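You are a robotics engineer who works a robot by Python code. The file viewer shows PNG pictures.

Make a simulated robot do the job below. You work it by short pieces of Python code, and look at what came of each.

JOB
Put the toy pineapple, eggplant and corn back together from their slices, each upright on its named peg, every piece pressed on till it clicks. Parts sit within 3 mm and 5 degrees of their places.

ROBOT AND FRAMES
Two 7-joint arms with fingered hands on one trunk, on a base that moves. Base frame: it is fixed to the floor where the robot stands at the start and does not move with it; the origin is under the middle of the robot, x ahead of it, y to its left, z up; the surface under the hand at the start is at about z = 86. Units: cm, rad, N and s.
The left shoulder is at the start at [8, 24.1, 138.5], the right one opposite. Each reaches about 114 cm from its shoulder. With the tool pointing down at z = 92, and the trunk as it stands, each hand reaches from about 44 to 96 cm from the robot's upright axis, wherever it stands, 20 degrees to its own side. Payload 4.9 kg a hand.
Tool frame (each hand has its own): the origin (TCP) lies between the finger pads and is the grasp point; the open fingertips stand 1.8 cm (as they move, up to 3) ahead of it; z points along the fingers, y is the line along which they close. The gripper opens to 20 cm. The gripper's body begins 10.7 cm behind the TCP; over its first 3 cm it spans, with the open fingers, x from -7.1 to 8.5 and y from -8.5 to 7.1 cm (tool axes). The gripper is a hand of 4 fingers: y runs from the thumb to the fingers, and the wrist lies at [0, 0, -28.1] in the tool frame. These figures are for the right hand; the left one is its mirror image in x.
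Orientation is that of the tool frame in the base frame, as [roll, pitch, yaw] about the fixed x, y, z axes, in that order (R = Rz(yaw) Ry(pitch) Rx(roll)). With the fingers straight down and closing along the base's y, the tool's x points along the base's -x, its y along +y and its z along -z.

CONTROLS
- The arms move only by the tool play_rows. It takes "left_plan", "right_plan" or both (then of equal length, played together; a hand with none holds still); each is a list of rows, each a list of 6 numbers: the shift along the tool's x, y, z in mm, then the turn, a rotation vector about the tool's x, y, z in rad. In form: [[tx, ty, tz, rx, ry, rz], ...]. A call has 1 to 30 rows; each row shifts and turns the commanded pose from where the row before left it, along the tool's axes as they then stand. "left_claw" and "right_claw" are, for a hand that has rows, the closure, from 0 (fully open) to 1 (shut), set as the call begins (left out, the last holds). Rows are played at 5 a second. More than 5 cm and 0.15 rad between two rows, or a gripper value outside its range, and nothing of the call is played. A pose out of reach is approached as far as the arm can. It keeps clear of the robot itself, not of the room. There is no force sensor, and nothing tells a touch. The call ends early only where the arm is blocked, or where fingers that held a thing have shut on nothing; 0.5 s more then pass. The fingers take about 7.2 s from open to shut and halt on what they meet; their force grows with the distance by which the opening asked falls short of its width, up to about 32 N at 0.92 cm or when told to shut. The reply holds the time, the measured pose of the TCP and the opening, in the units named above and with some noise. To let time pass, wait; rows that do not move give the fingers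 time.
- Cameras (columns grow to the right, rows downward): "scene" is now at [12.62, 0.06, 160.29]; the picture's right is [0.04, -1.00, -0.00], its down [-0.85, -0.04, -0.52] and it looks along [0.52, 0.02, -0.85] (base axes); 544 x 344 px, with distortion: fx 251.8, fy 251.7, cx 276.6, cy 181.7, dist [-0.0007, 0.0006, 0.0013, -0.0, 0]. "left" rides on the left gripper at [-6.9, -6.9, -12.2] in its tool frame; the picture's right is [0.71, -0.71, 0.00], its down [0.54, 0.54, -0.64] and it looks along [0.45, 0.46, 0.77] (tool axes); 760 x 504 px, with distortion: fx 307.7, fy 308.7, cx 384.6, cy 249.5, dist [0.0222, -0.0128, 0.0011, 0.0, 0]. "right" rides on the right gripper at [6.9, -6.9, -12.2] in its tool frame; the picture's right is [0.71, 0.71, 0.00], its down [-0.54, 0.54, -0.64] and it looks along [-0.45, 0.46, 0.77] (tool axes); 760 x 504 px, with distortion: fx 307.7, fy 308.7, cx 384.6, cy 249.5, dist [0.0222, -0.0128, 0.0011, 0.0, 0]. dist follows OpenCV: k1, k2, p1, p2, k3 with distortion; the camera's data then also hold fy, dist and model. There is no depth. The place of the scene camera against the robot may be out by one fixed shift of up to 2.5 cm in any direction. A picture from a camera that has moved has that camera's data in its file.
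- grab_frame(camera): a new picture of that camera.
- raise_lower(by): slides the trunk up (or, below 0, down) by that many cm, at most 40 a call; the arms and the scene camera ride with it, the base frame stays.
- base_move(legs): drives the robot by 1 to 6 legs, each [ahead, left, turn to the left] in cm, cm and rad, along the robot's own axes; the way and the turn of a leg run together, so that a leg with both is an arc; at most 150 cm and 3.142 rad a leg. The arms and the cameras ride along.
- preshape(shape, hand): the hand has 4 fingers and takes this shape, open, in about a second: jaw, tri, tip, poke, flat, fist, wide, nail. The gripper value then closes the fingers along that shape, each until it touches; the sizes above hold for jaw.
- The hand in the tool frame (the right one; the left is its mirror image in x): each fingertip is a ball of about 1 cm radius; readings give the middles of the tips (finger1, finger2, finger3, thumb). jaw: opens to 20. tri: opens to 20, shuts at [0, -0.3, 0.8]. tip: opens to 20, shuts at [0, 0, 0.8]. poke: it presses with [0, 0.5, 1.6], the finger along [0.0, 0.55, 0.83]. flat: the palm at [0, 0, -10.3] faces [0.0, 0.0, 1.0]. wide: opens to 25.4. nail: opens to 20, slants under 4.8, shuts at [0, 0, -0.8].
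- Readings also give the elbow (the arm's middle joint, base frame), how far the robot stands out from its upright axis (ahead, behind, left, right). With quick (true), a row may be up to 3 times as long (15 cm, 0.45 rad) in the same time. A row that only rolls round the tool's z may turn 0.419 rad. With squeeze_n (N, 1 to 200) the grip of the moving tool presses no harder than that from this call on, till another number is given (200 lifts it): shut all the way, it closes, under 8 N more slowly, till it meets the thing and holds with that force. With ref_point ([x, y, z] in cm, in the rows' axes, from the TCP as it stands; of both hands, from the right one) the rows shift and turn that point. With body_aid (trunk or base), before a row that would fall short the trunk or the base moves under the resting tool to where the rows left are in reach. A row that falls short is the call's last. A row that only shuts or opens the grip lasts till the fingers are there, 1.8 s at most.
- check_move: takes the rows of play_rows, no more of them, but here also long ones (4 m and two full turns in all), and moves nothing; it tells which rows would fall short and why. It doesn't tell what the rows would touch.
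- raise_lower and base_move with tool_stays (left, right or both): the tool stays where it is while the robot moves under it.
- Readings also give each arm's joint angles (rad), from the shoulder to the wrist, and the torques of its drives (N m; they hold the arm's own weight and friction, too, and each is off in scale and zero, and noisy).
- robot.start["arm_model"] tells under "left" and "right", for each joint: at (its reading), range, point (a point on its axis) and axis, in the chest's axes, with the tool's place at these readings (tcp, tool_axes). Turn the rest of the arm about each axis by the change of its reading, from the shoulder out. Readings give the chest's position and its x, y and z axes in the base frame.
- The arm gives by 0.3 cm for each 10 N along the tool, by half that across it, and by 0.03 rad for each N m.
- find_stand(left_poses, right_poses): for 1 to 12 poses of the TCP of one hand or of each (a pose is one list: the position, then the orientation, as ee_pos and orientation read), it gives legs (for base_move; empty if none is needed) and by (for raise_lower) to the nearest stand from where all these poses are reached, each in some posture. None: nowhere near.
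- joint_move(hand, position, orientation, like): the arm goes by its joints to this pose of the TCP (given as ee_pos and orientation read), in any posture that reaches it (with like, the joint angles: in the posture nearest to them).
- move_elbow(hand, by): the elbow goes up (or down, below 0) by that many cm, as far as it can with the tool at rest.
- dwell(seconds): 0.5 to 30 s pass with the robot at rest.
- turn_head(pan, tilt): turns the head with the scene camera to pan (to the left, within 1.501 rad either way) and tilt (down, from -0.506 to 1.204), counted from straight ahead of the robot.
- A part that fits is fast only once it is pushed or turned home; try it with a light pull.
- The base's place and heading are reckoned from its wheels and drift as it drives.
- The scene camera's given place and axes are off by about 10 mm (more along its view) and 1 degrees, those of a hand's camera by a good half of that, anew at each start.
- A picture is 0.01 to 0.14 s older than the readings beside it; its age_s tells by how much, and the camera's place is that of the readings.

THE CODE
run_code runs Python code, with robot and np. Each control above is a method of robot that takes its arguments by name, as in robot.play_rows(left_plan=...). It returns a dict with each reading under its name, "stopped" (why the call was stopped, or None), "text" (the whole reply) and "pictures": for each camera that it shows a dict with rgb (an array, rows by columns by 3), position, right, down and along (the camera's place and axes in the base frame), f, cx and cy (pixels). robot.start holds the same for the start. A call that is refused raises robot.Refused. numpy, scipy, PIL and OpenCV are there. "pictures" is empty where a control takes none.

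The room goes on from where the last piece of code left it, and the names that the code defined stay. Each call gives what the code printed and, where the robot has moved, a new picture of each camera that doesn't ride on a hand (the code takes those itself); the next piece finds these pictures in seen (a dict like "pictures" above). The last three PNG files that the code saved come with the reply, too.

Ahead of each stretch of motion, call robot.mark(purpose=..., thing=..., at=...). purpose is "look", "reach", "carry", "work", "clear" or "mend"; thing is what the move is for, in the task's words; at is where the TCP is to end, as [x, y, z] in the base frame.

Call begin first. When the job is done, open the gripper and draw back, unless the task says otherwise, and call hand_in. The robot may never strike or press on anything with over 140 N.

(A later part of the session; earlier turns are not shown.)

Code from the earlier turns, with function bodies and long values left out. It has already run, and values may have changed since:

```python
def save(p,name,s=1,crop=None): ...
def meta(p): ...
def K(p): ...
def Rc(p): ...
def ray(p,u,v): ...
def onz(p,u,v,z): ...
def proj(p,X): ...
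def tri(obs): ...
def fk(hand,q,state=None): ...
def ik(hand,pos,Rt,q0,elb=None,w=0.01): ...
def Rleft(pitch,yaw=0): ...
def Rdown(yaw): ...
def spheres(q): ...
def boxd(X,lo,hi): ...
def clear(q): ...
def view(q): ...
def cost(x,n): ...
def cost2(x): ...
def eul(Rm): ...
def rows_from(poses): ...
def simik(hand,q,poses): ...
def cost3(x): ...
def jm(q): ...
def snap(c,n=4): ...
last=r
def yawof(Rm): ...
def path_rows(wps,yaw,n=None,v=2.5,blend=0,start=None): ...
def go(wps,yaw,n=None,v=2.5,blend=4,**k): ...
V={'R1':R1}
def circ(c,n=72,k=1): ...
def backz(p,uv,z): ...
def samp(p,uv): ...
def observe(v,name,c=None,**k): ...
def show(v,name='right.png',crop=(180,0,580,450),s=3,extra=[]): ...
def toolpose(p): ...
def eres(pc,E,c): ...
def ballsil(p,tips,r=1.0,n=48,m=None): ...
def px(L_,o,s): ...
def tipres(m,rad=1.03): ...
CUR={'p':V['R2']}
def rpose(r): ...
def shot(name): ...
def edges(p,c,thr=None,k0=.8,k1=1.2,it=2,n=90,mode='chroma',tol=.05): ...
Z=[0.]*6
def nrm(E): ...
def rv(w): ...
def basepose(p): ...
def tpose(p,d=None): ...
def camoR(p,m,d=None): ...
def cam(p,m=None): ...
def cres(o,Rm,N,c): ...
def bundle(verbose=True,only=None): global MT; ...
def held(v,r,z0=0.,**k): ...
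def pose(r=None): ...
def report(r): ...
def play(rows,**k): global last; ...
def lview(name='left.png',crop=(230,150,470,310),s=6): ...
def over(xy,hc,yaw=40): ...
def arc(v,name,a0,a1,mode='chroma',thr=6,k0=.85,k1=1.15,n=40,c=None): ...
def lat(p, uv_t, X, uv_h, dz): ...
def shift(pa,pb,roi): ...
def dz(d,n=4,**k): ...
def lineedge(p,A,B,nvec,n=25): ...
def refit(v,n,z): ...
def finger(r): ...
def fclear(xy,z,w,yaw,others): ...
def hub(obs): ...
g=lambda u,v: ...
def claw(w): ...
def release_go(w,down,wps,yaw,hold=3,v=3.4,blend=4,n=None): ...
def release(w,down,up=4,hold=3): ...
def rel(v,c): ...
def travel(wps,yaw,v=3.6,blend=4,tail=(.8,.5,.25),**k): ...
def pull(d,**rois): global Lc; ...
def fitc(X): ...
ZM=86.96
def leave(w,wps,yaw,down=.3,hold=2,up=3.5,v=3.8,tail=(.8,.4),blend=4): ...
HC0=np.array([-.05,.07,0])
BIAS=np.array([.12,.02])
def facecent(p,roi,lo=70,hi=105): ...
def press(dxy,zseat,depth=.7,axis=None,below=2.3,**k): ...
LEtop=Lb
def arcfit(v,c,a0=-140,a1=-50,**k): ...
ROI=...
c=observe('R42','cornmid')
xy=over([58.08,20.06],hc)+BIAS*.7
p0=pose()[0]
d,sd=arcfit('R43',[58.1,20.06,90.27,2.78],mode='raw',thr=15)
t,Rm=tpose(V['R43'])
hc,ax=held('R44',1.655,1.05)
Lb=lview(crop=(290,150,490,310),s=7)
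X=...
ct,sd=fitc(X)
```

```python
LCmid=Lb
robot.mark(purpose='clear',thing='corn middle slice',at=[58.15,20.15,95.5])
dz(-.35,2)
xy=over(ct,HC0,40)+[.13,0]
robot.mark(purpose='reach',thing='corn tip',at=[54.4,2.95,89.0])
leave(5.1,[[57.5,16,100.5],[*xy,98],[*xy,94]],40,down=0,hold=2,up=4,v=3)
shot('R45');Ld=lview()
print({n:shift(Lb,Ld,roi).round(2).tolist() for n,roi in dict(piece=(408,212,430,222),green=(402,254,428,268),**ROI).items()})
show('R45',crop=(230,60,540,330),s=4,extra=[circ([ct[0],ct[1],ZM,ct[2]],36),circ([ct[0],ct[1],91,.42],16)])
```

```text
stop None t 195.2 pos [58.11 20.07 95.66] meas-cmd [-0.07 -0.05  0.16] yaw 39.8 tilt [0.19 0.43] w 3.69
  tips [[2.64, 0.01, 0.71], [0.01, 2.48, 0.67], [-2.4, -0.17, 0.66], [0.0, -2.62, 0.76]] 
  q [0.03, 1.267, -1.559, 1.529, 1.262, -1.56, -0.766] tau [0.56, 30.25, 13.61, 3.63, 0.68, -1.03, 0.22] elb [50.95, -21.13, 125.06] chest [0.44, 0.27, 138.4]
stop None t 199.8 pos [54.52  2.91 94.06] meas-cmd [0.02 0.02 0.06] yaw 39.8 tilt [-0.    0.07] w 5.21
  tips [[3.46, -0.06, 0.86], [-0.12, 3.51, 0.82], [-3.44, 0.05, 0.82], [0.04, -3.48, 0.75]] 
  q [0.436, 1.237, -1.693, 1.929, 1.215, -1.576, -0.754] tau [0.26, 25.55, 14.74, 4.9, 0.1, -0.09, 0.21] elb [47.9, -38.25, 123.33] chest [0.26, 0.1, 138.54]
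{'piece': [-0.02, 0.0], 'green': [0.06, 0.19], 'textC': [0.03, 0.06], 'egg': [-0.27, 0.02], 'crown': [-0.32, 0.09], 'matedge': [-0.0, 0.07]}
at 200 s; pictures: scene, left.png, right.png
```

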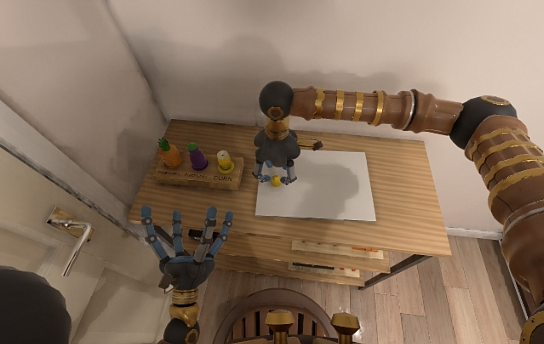

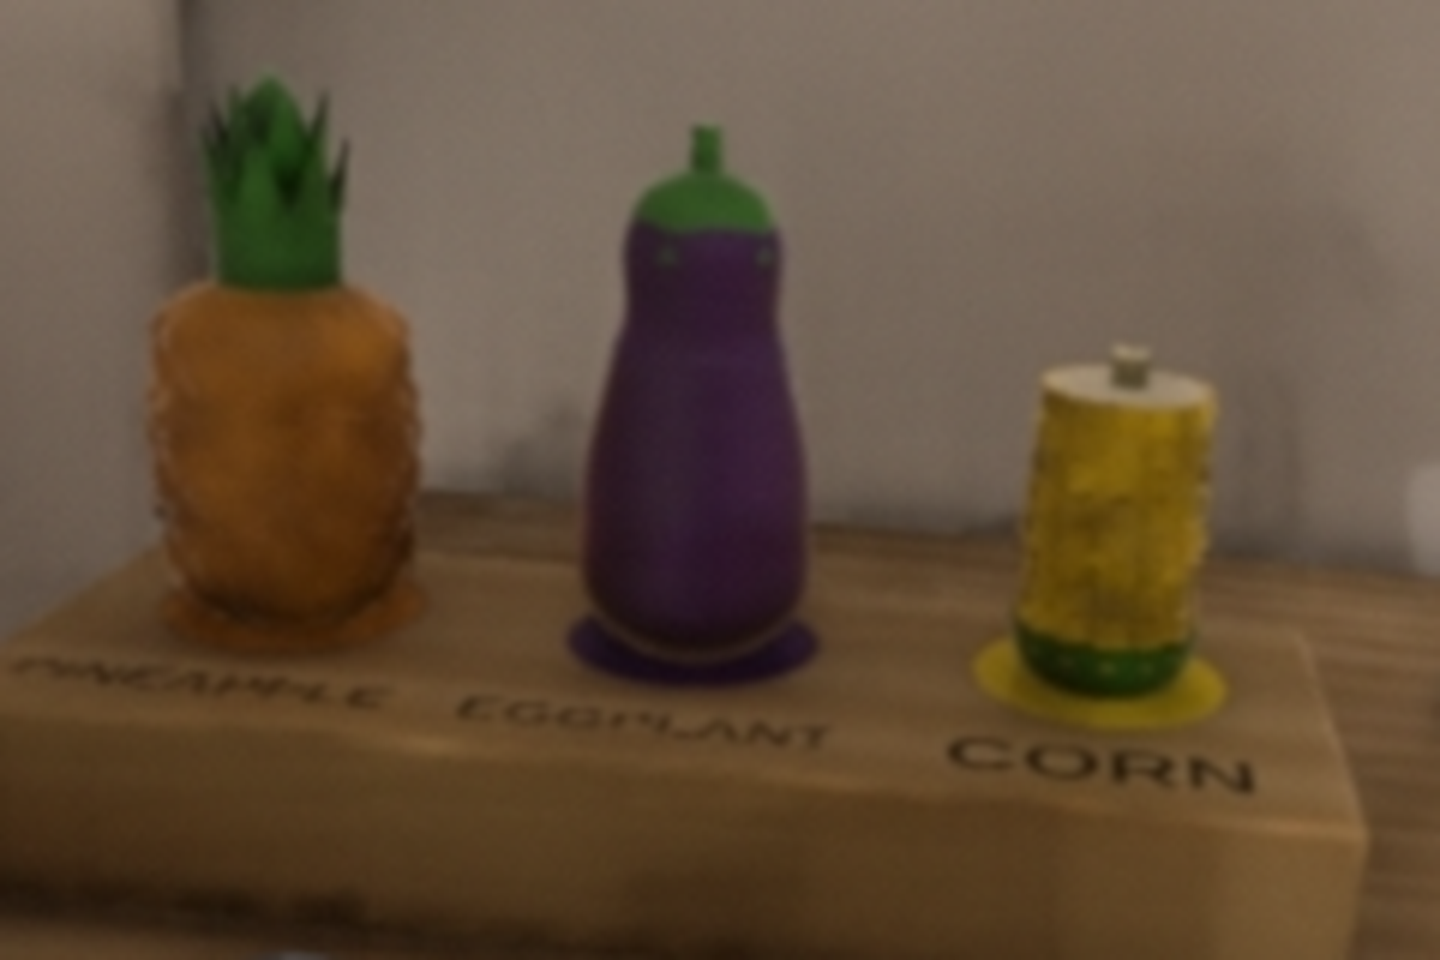

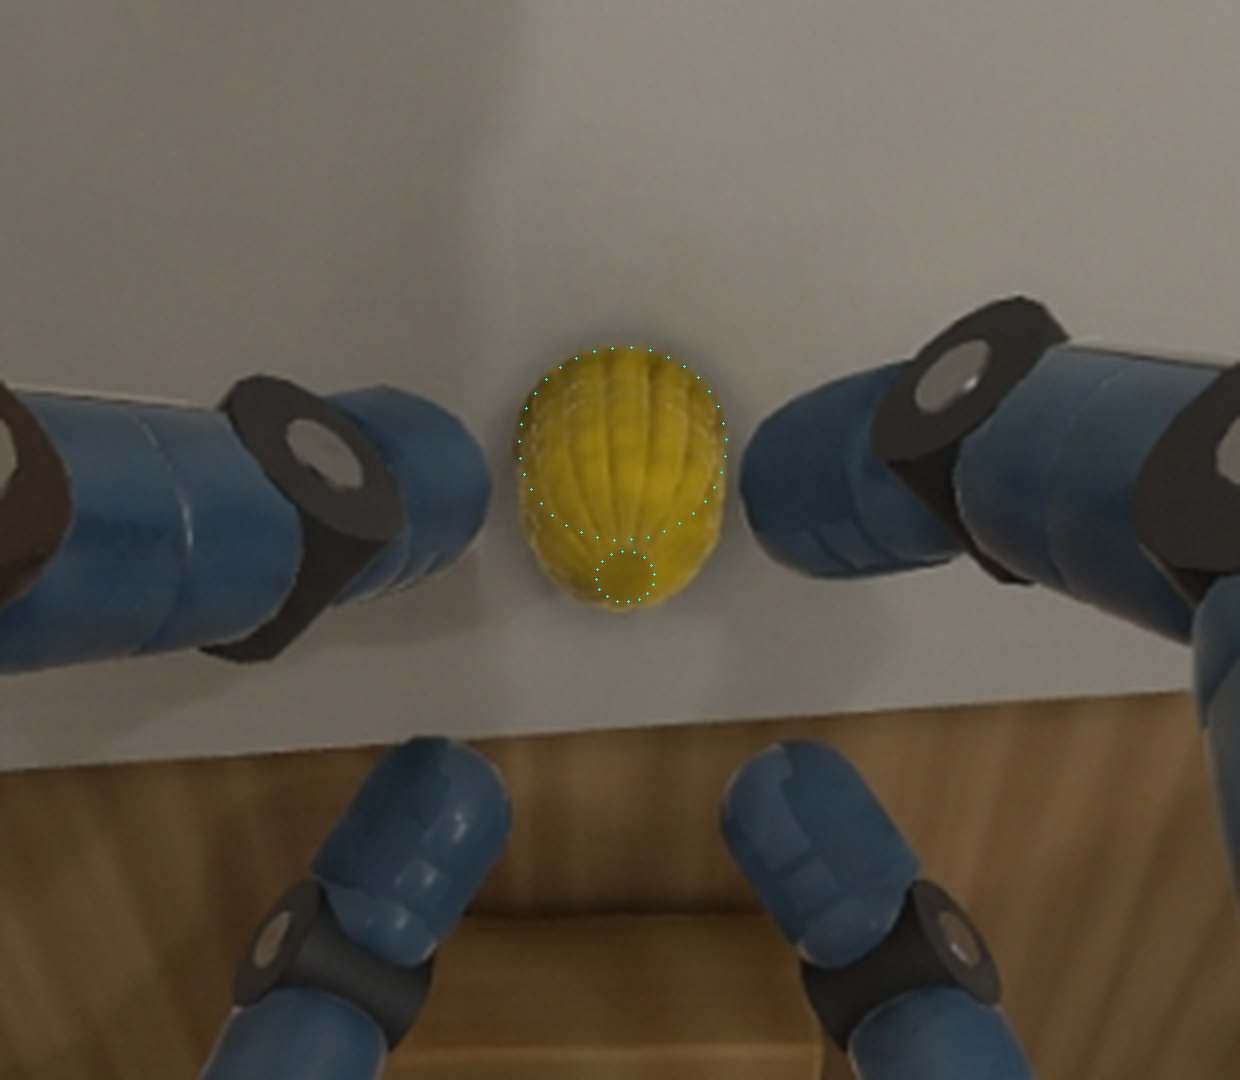

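```python
xy=pose()[0][:2]+[-.04,.03]
go([[*xy,92.5],[*xy,88.95]],40,n=7,blend=.5)
shot('R46');show('R46','a.png',crop=(280,120,490,330),s=5,extra=[circ([54.41,2.99,ZM,1.77],36),circ([54.41,2.99,91,.42],16)])
play([Z]*4,right_claw=1.0,squeeze_n=17)
shot('G10');show('G10','b.png',crop=(280,120,490,330),s=5,extra=[circ([54.41,2.99,ZM,1.77],36),circ([54.41,2.99,91,.42],16)])
```

```text
stop None t 201.6 pos [54.41  2.9  89.12] meas-cmd [-0.06 -0.03  0.17] yaw 39.8 tilt [-0.    0.06] w 5.21
  tips [[3.46, -0.06, 0.86], [-0.12, 3.51, 0.82], [-3.44, 0.05, 0.82], [0.04, -3.48, 0.75]] 
  q [0.438, 1.182, -1.752, 1.881, 1.143, -1.525, -0.778] tau [0.43, 25.62, 14.67, 4.93, -0.09, -0.16, 0.19] elb [47.12, -37.65, 121.01] chest [0.26, 0.1, 138.54]
stop None t 203.8 pos [54.4   2.89 89.13] meas-cmd [-0.06 -0.04  0.18] yaw 39.8 tilt [0.06 0.1 ] w 3.11
  tips [[2.42, -0.11, 0.72], [0.12, 2.39, 0.7], [-2.25, 0.06, 0.64], [-0.01, -2.34, 0.71]] 
  q [0.44, 1.182, -1.752, 1.881, 1.141, -1.525, -0.778] tau [0.8, 25.89, 14.64, 4.69, -0.06, -0.12, 0.25] elb [47.12, -37.65, 121.01] chest [0.26, 0.1, 138.53]
at 204 s; pictures: scene, a.png, b.png
```

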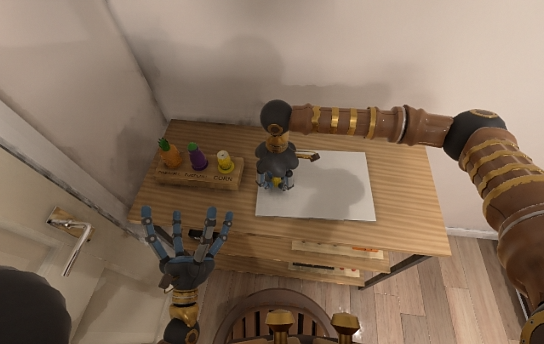

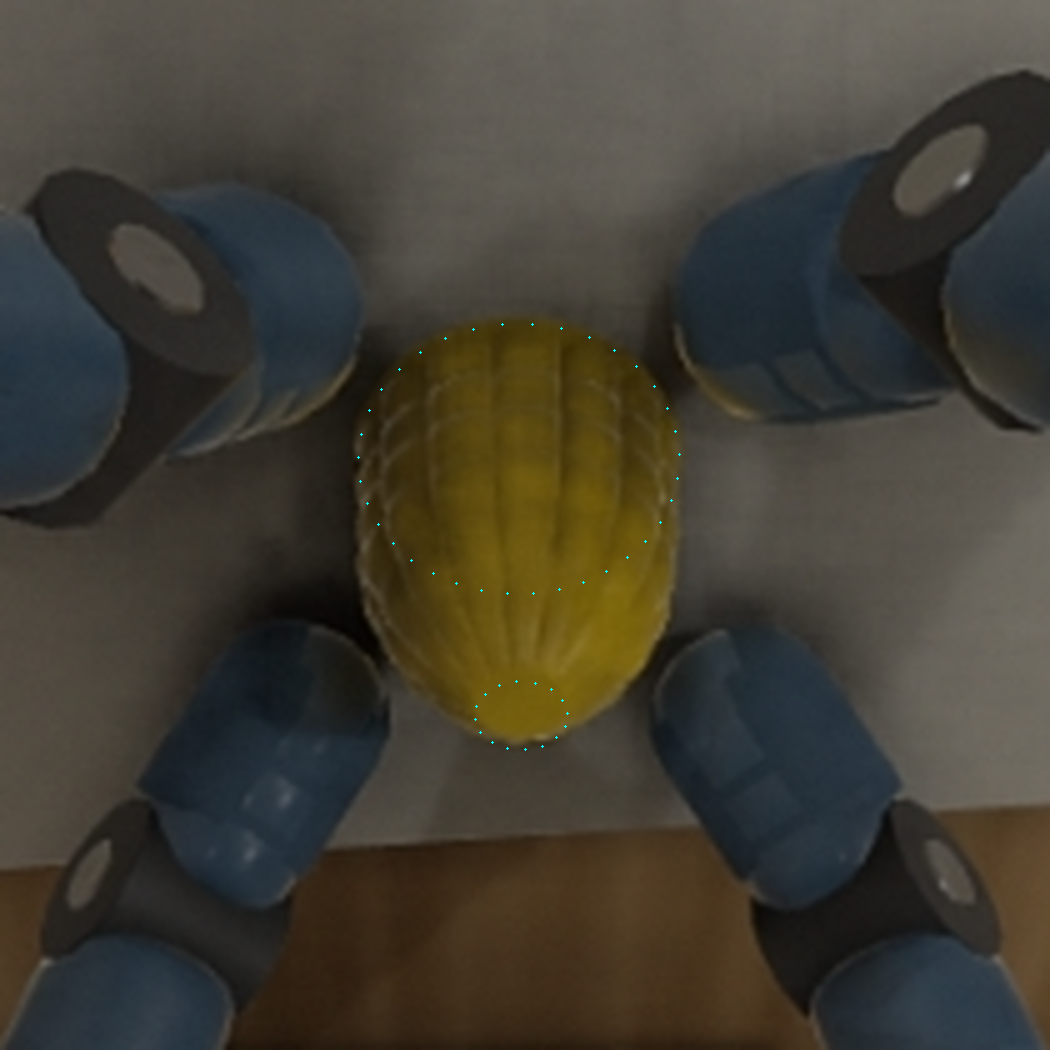

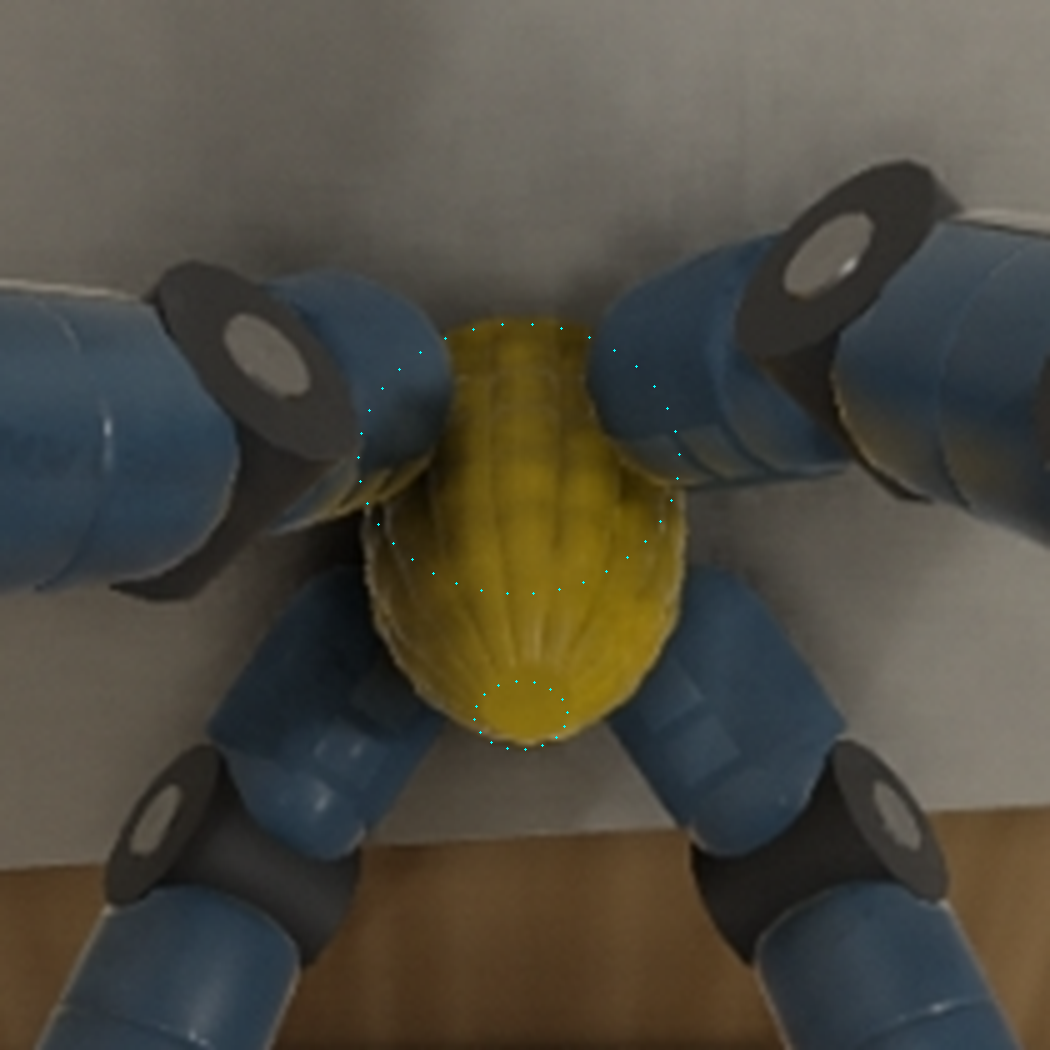

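```python
robot.mark(purpose='carry',thing='corn tip',at=[58.1,20.05,98.8])
hc=Rdown(np.radians(40)).T@np.array([-.04,.04,0]);xy=over([58.07,20.06],hc)+BIAS*.5;p0=pose()[0]
travel([[p0[0],p0[1],100],[*xy,104.3],[*xy,100.1]],40,v=2.8)
shot('R47')
d,sd=arcfit('R47',[58.1,20.06,90.27,2.78],-160,-30,mode='raw',thr=15);t,Rm=tpose(V['R47']);print('disc',d,sd,'held',t+Rm@hc,shift(V['G10'],V['R47'],(372,195,396,250)))
show('R47',crop=(230,0,540,400),extra=[circ([*d,96.74,1.655]),circ([*d,t[2]+1.9,.42],16)]);lview(crop=(290,130,490,290),s=7)
```

```text
stop None t 207.5 pos [ 58.1   20.14 100.26] meas-cmd [-0.07  0.11  0.16] yaw 39.8 tilt [0.04 0.02] w 3.11
  tips [[2.42, -0.11, 0.72], [-0.04, 2.38, 0.69], [-2.25, 0.06, 0.64], [-0.01, -2.34, 0.71]] 
  q [0.026, 1.318, -1.517, 1.553, 1.314, -1.616, -0.75] tau [1.38, 32.85, 15.84, 3.55, -0.04, -0.14, 0.25] elb [51.35, -21.04, 127.5] chest [0.3, 0.25, 138.58]
arc R47 tmp 25 [-0.25 -0.07 -0.03 -0.05 -0.06 -0.08 -0.08]
disc [58.17 20.17] 0.06436663274218604 held [ 58.06  20.18 100.26] [0.18 2.11]
at 208 s; pictures: scene, right.png, left.png
```

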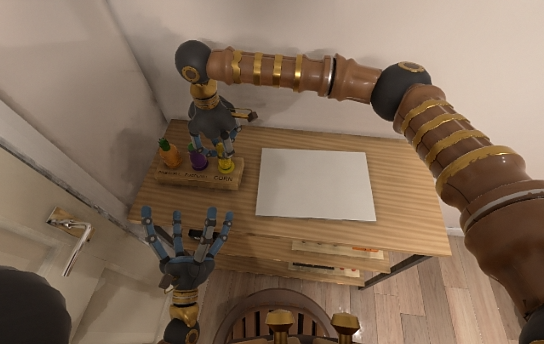

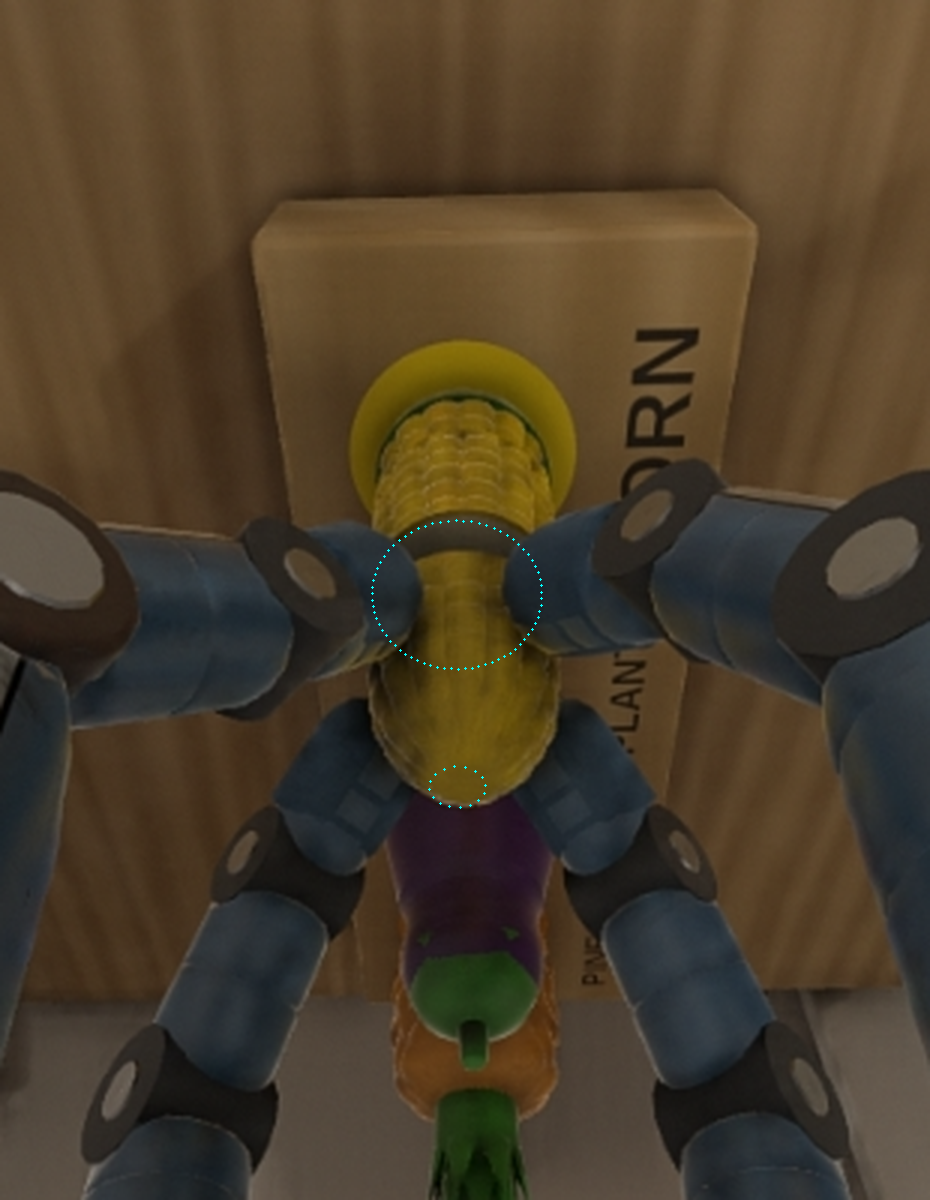

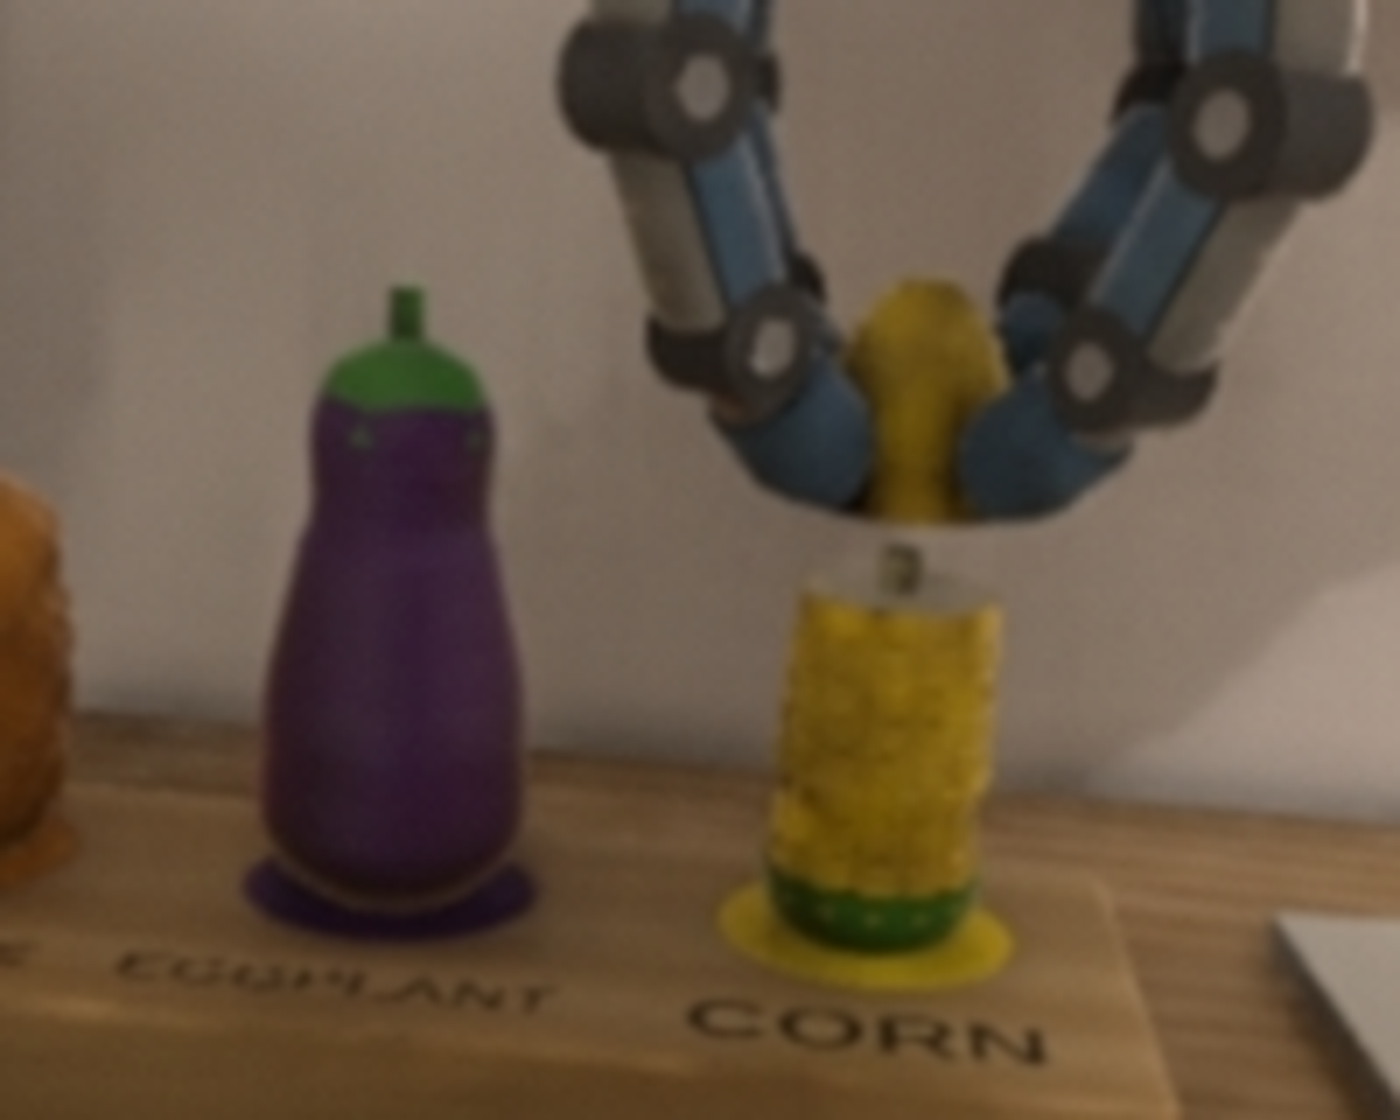

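```python
La=CUR['l']
robot.mark(purpose='work',thing='press corn tip on',at=[58.15,20.0,98.75])
press([0,-.05],98.72,depth=.8,squeeze_n=20)
shot('R48')
show('R48',crop=(230,0,540,400));Lb=lview(crop=(290,130,490,290),s=7)
```

```text
stop None t 209.7 pos [58.05 19.99 98.65] meas-cmd [-0.12  0.01  0.73] yaw 39.8 tilt [0.07 0.16] w 3.24
  tips [[2.3, 0.02, 0.76], [0.1, 2.32, 0.71], [-2.29, -0.07, 0.63], [-0.01, -2.34, 0.71]] 
  q [0.026, 1.309, -1.541, 1.541, 1.306, -1.588, -0.757] tau [0.03, 24.16, 9.59, 1.85, -0.3, 0.34, 0.17] elb [51.29, -21.01, 126.91] chest [0.1, 0.14, 138.54]
at 210 s; pictures: scene, right.png, left.png
```

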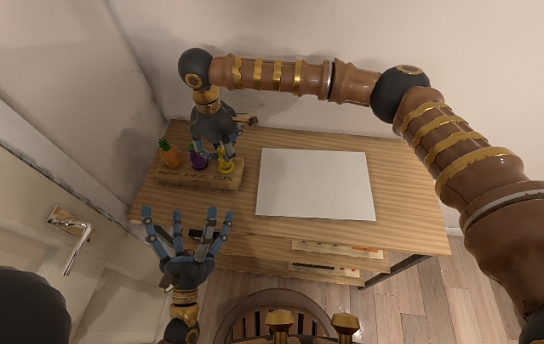

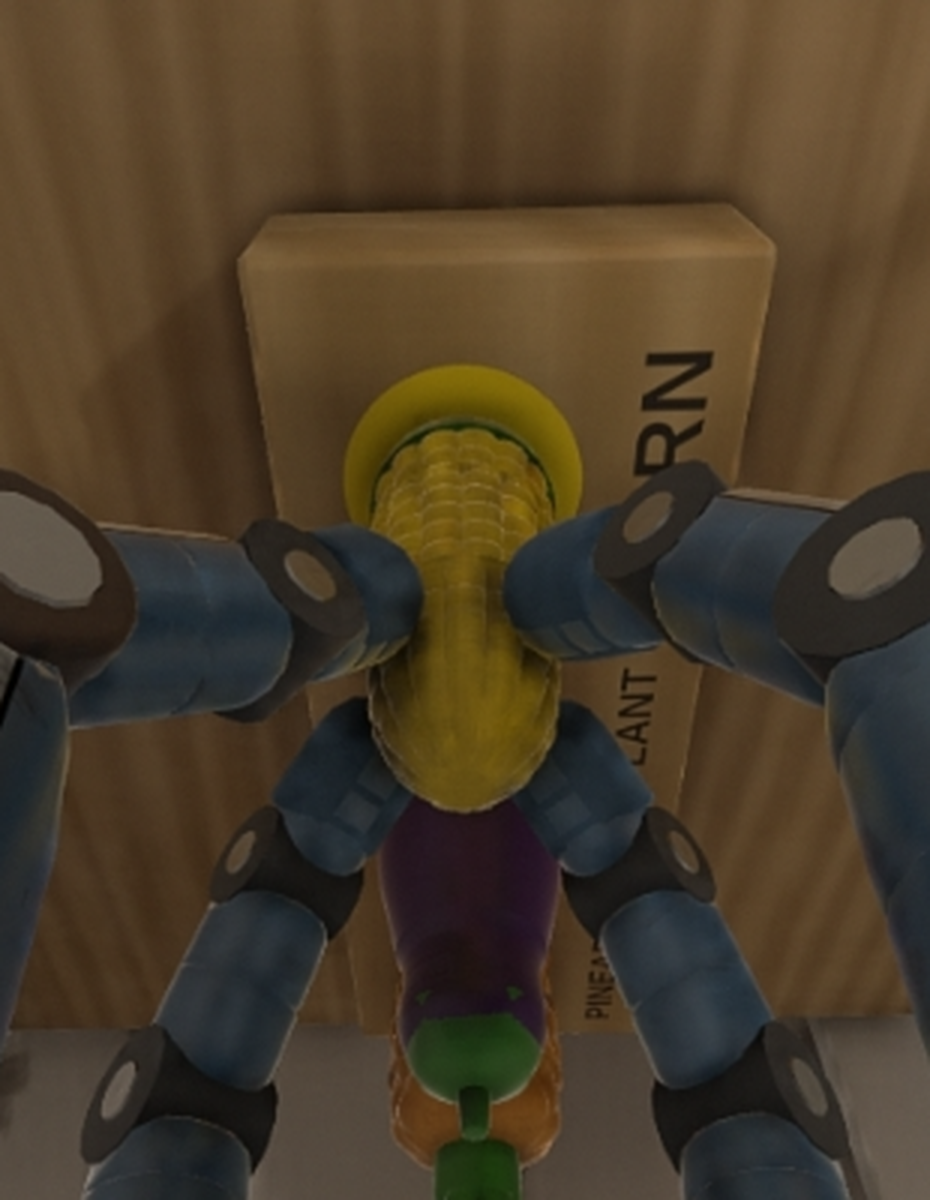

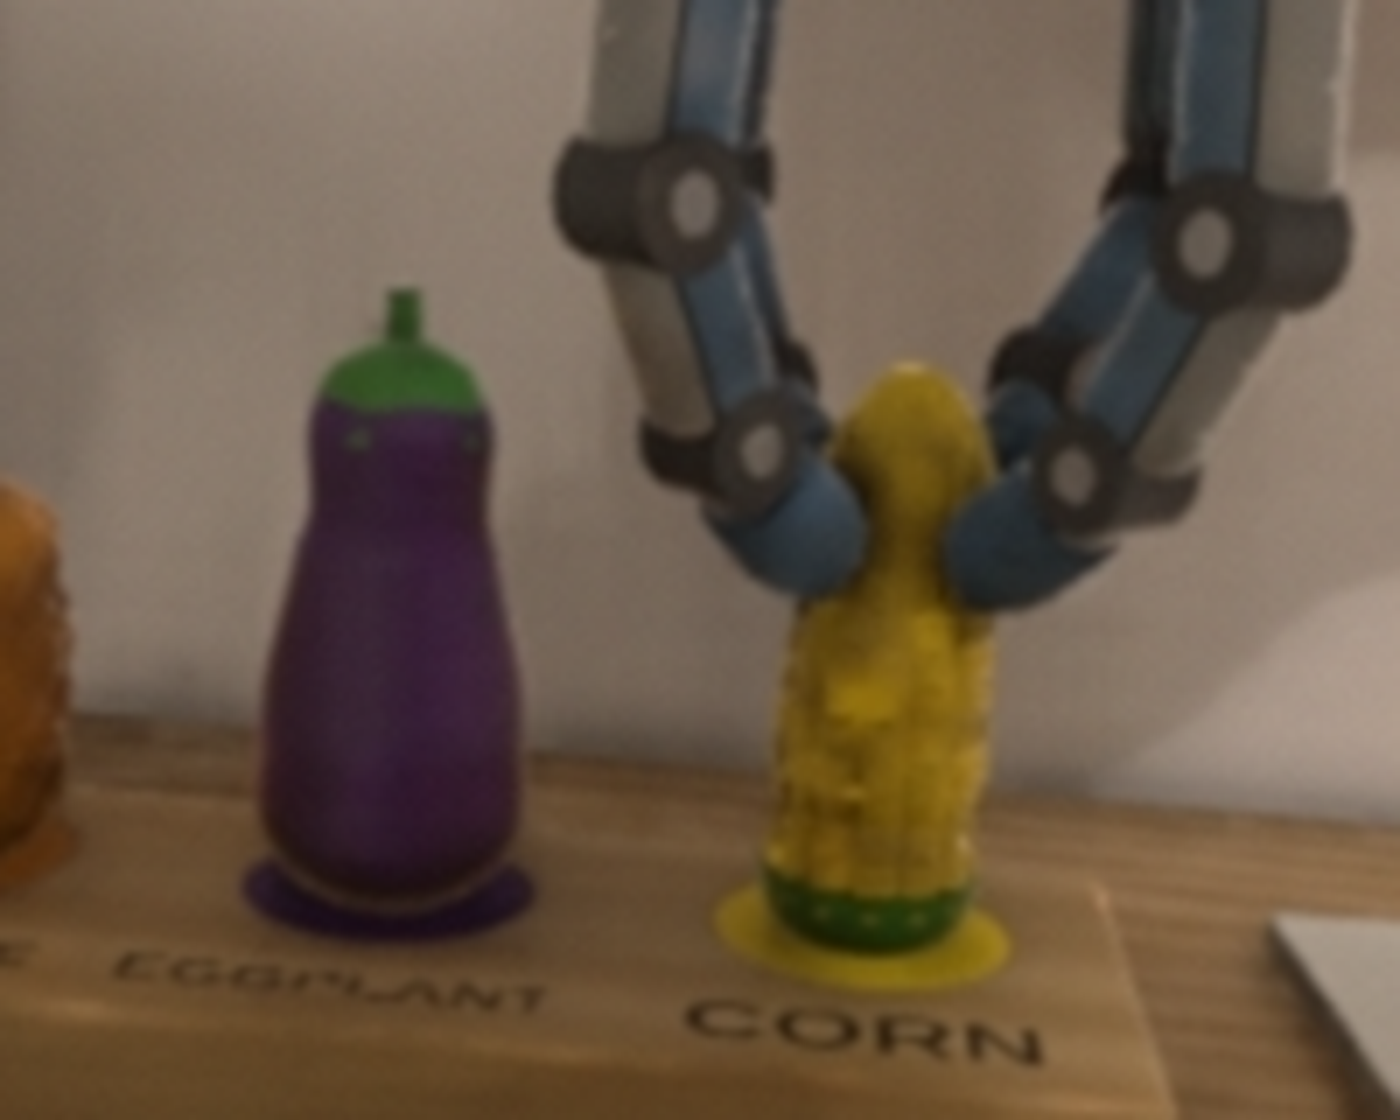

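```python
LCtop=Lb
robot.mark(purpose='work',thing='light pull on corn tip',at=[58.15,20.0,99.0])
pull(1.08,piece=(411,178,429,198),green=(402,254,428,268))
```

```text
stop None t 211.0 pos [58.26 20.09 98.75] meas-cmd [ 0.09  0.11 -0.25] yaw 39.8 tilt [ 0.02 -0.04] w 3.14
  tips [[2.29, -0.14, 0.71], [0.1, 2.32, 0.71], [-2.29, -0.07, 0.63], [-0.01, -2.34, 0.71]] 
  q [0.028, 1.311, -1.538, 1.546, 1.307, -1.595, -0.756] tau [1.0, 36.35, 17.93, 3.76, -0.12, -0.49, 0.3] elb [51.2, -21.14, 127.02] chest [0.35, 0.21, 138.5]
{'piece': [0.76, -1.19], 'green': [0.6, -0.64], 'textC': [0.93, -0.87], 'egg': [0.47, -0.53], 'crown': [0.27, -0.46], 'matedge': [0.53, -0.0]}
at 211 s; pictures: scene, left.png
```

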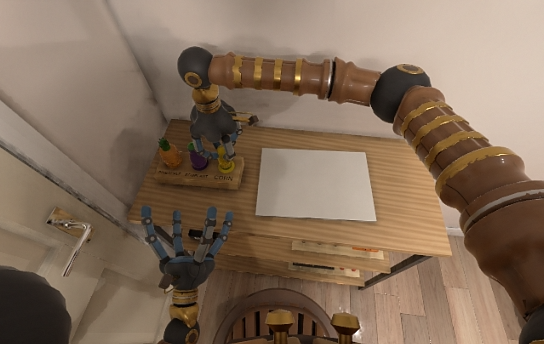

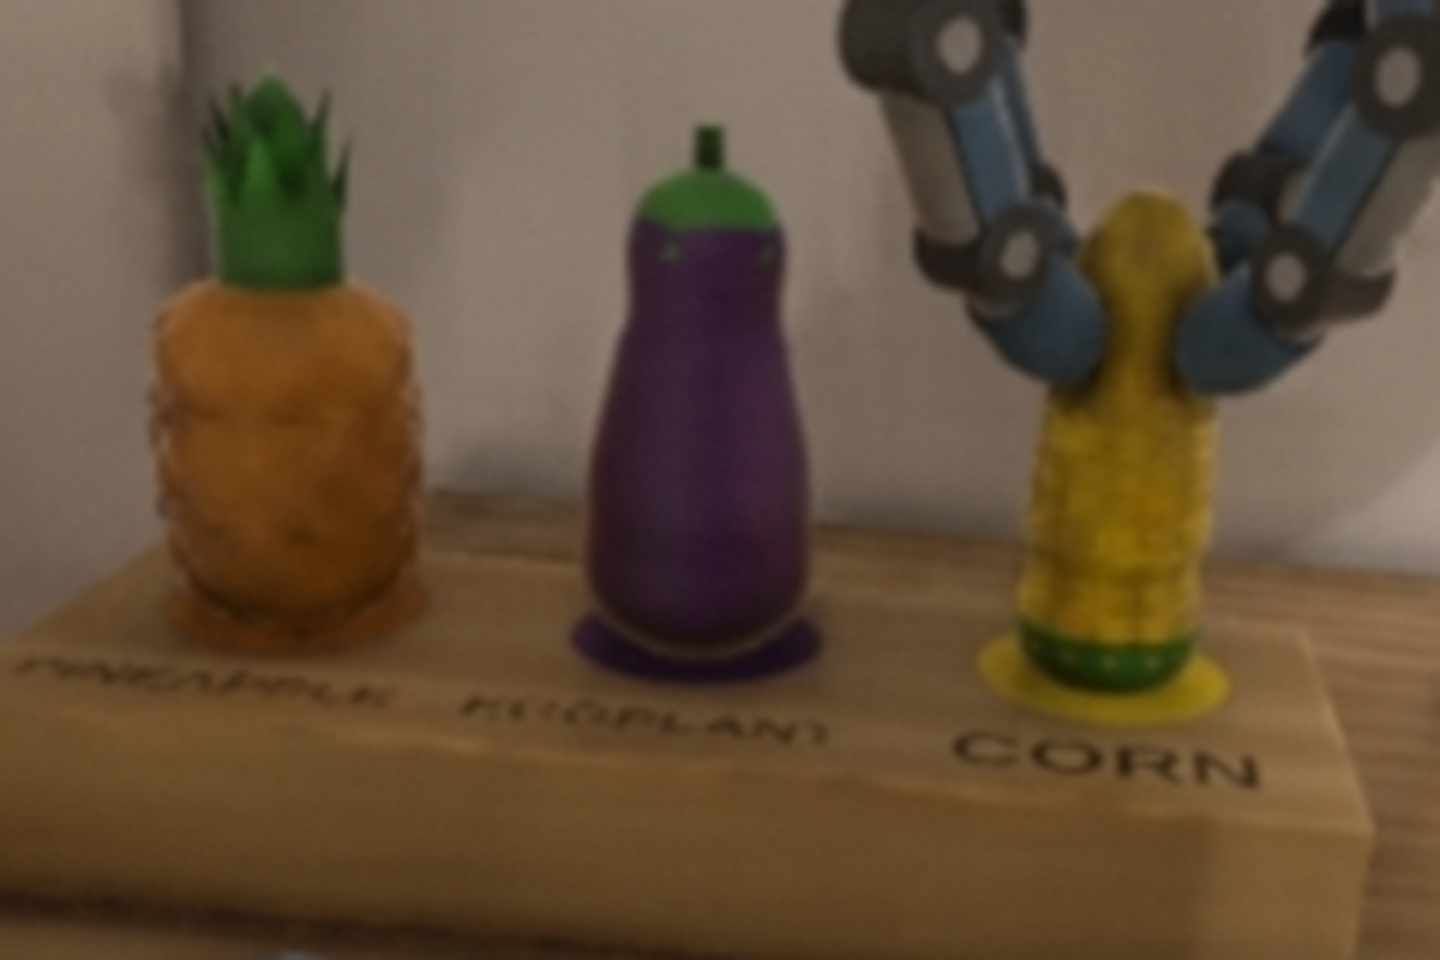

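```python
robot.mark(purpose='clear',thing='corn tip',at=[56,-6,109])
dz(-.48,2)
p0,R0=pose();p1=p0+[0,0,4.5]
rows=[Z]*2+rows_from([(p0+[0,0,4.5*s],R0) for s in (0,.15,.5,1)])+path_rows([[57.8,16,107.5],[56,-6,109]],30,n=16,blend=4,start=(p1,R0))
play(rows,right_claw=.25)
shot('R49');Ld=lview()
print('corn',{n:shift(LCtop,Ld,roi).round(2).tolist() for n,roi in dict(piece=(413,178,428,192),green=(402,254,428,268),**ROI).items()})
print('egg',{n:shift(LEtop,Ld,roi).round(2).tolist() for n,roi in dict(piece=(340,168,356,192),low=(336,254,352,262),crown=ROI['crown'],textC=ROI['textC']).items()})
# lean of each toy against the upright, from the side camera
for n,X,a,b,hh in [('pine',[59.3,38,90.25],(293,607),(269,78),11.4),('egg',[58.7,29,90.25],(694,643),(706,128),11),('corn',[58.1,20,90.25],(1100,678),(1146,196),10.3)]:
    print(n,lat(Ld,px(a,(230,150),6),X,px(b,(230,150),6),hh))
save(Ld,'a.png',7,(220,130,400,290));save(V['R49'],'right.png',5,(260,200,520,440))
print(last['left_ee_pos'],last['left_elbow'])
```

```text
stop None t 212.0 pos [58.11 19.94 98.75] meas-cmd [-0.06 -0.04  0.23] yaw 39.8 tilt [ 0.15 -0.02] w 3.14
  tips [[2.29, -0.14, 0.71], [0.1, 2.32, 0.71], [-2.29, -0.07, 0.63], [-0.01, -2.34, 0.71]] 
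  q [0.028, 1.309, -1.538, 1.545, 1.304, -1.593, -0.756] tau [-0.46, 28.9, 13.77, 2.31, -0.09, 0.04, 0.03] elb [51.25, -21.3, 127.18] chest [0.38, 0.19, 138.44]
stop None t 218.9 pos [ 55.8   -5.99 109.13] meas-cmd [-0.2   0.01  0.13] yaw 30.0 tilt [ 0.   -0.03] w 14.91
  tips [[8.49, -0.03, 0.82], [-0.04, 8.51, 0.9], [-8.44, 0.01, 0.8], [0.03, -8.47, 0.85]] 
  q [0.613, 1.422, -1.501, 2.077, 1.471, -1.703, -0.641] tau [-0.45, 26.99, 15.34, 1.18, 0.14, -0.29, 0.28] elb [46.49, -46.55, 132.28] chest [0.25, -0.05, 138.7]
corn {'piece': [0.33, 0.09], 'green': [0.12, -0.26], 'textC': [0.23, -0.34], 'egg': [-0.02, -0.1], 'crown': [-0.32, 0.11], 'matedge': [-0.08, 0.05]}
egg {'piece': [-0.29, 0.09], 'low': [-0.33, 0.06], 'crown': [-0.64, 0.2], 'textC': [-0.11, 0.05]}
pine (np.float64(-0.1844060198458018), np.float64(10.988988290439064))
egg (np.float64(-0.07116813574507082), np.float64(10.739240257072257))
corn (np.float64(0.02181183872876661), np.float64(10.098250532680192))
[36.08, 24.14, 99.56] [-22.08, 41.28, 109.97]
at 219 s; pictures: scene, left.png, a.png, right.png
```

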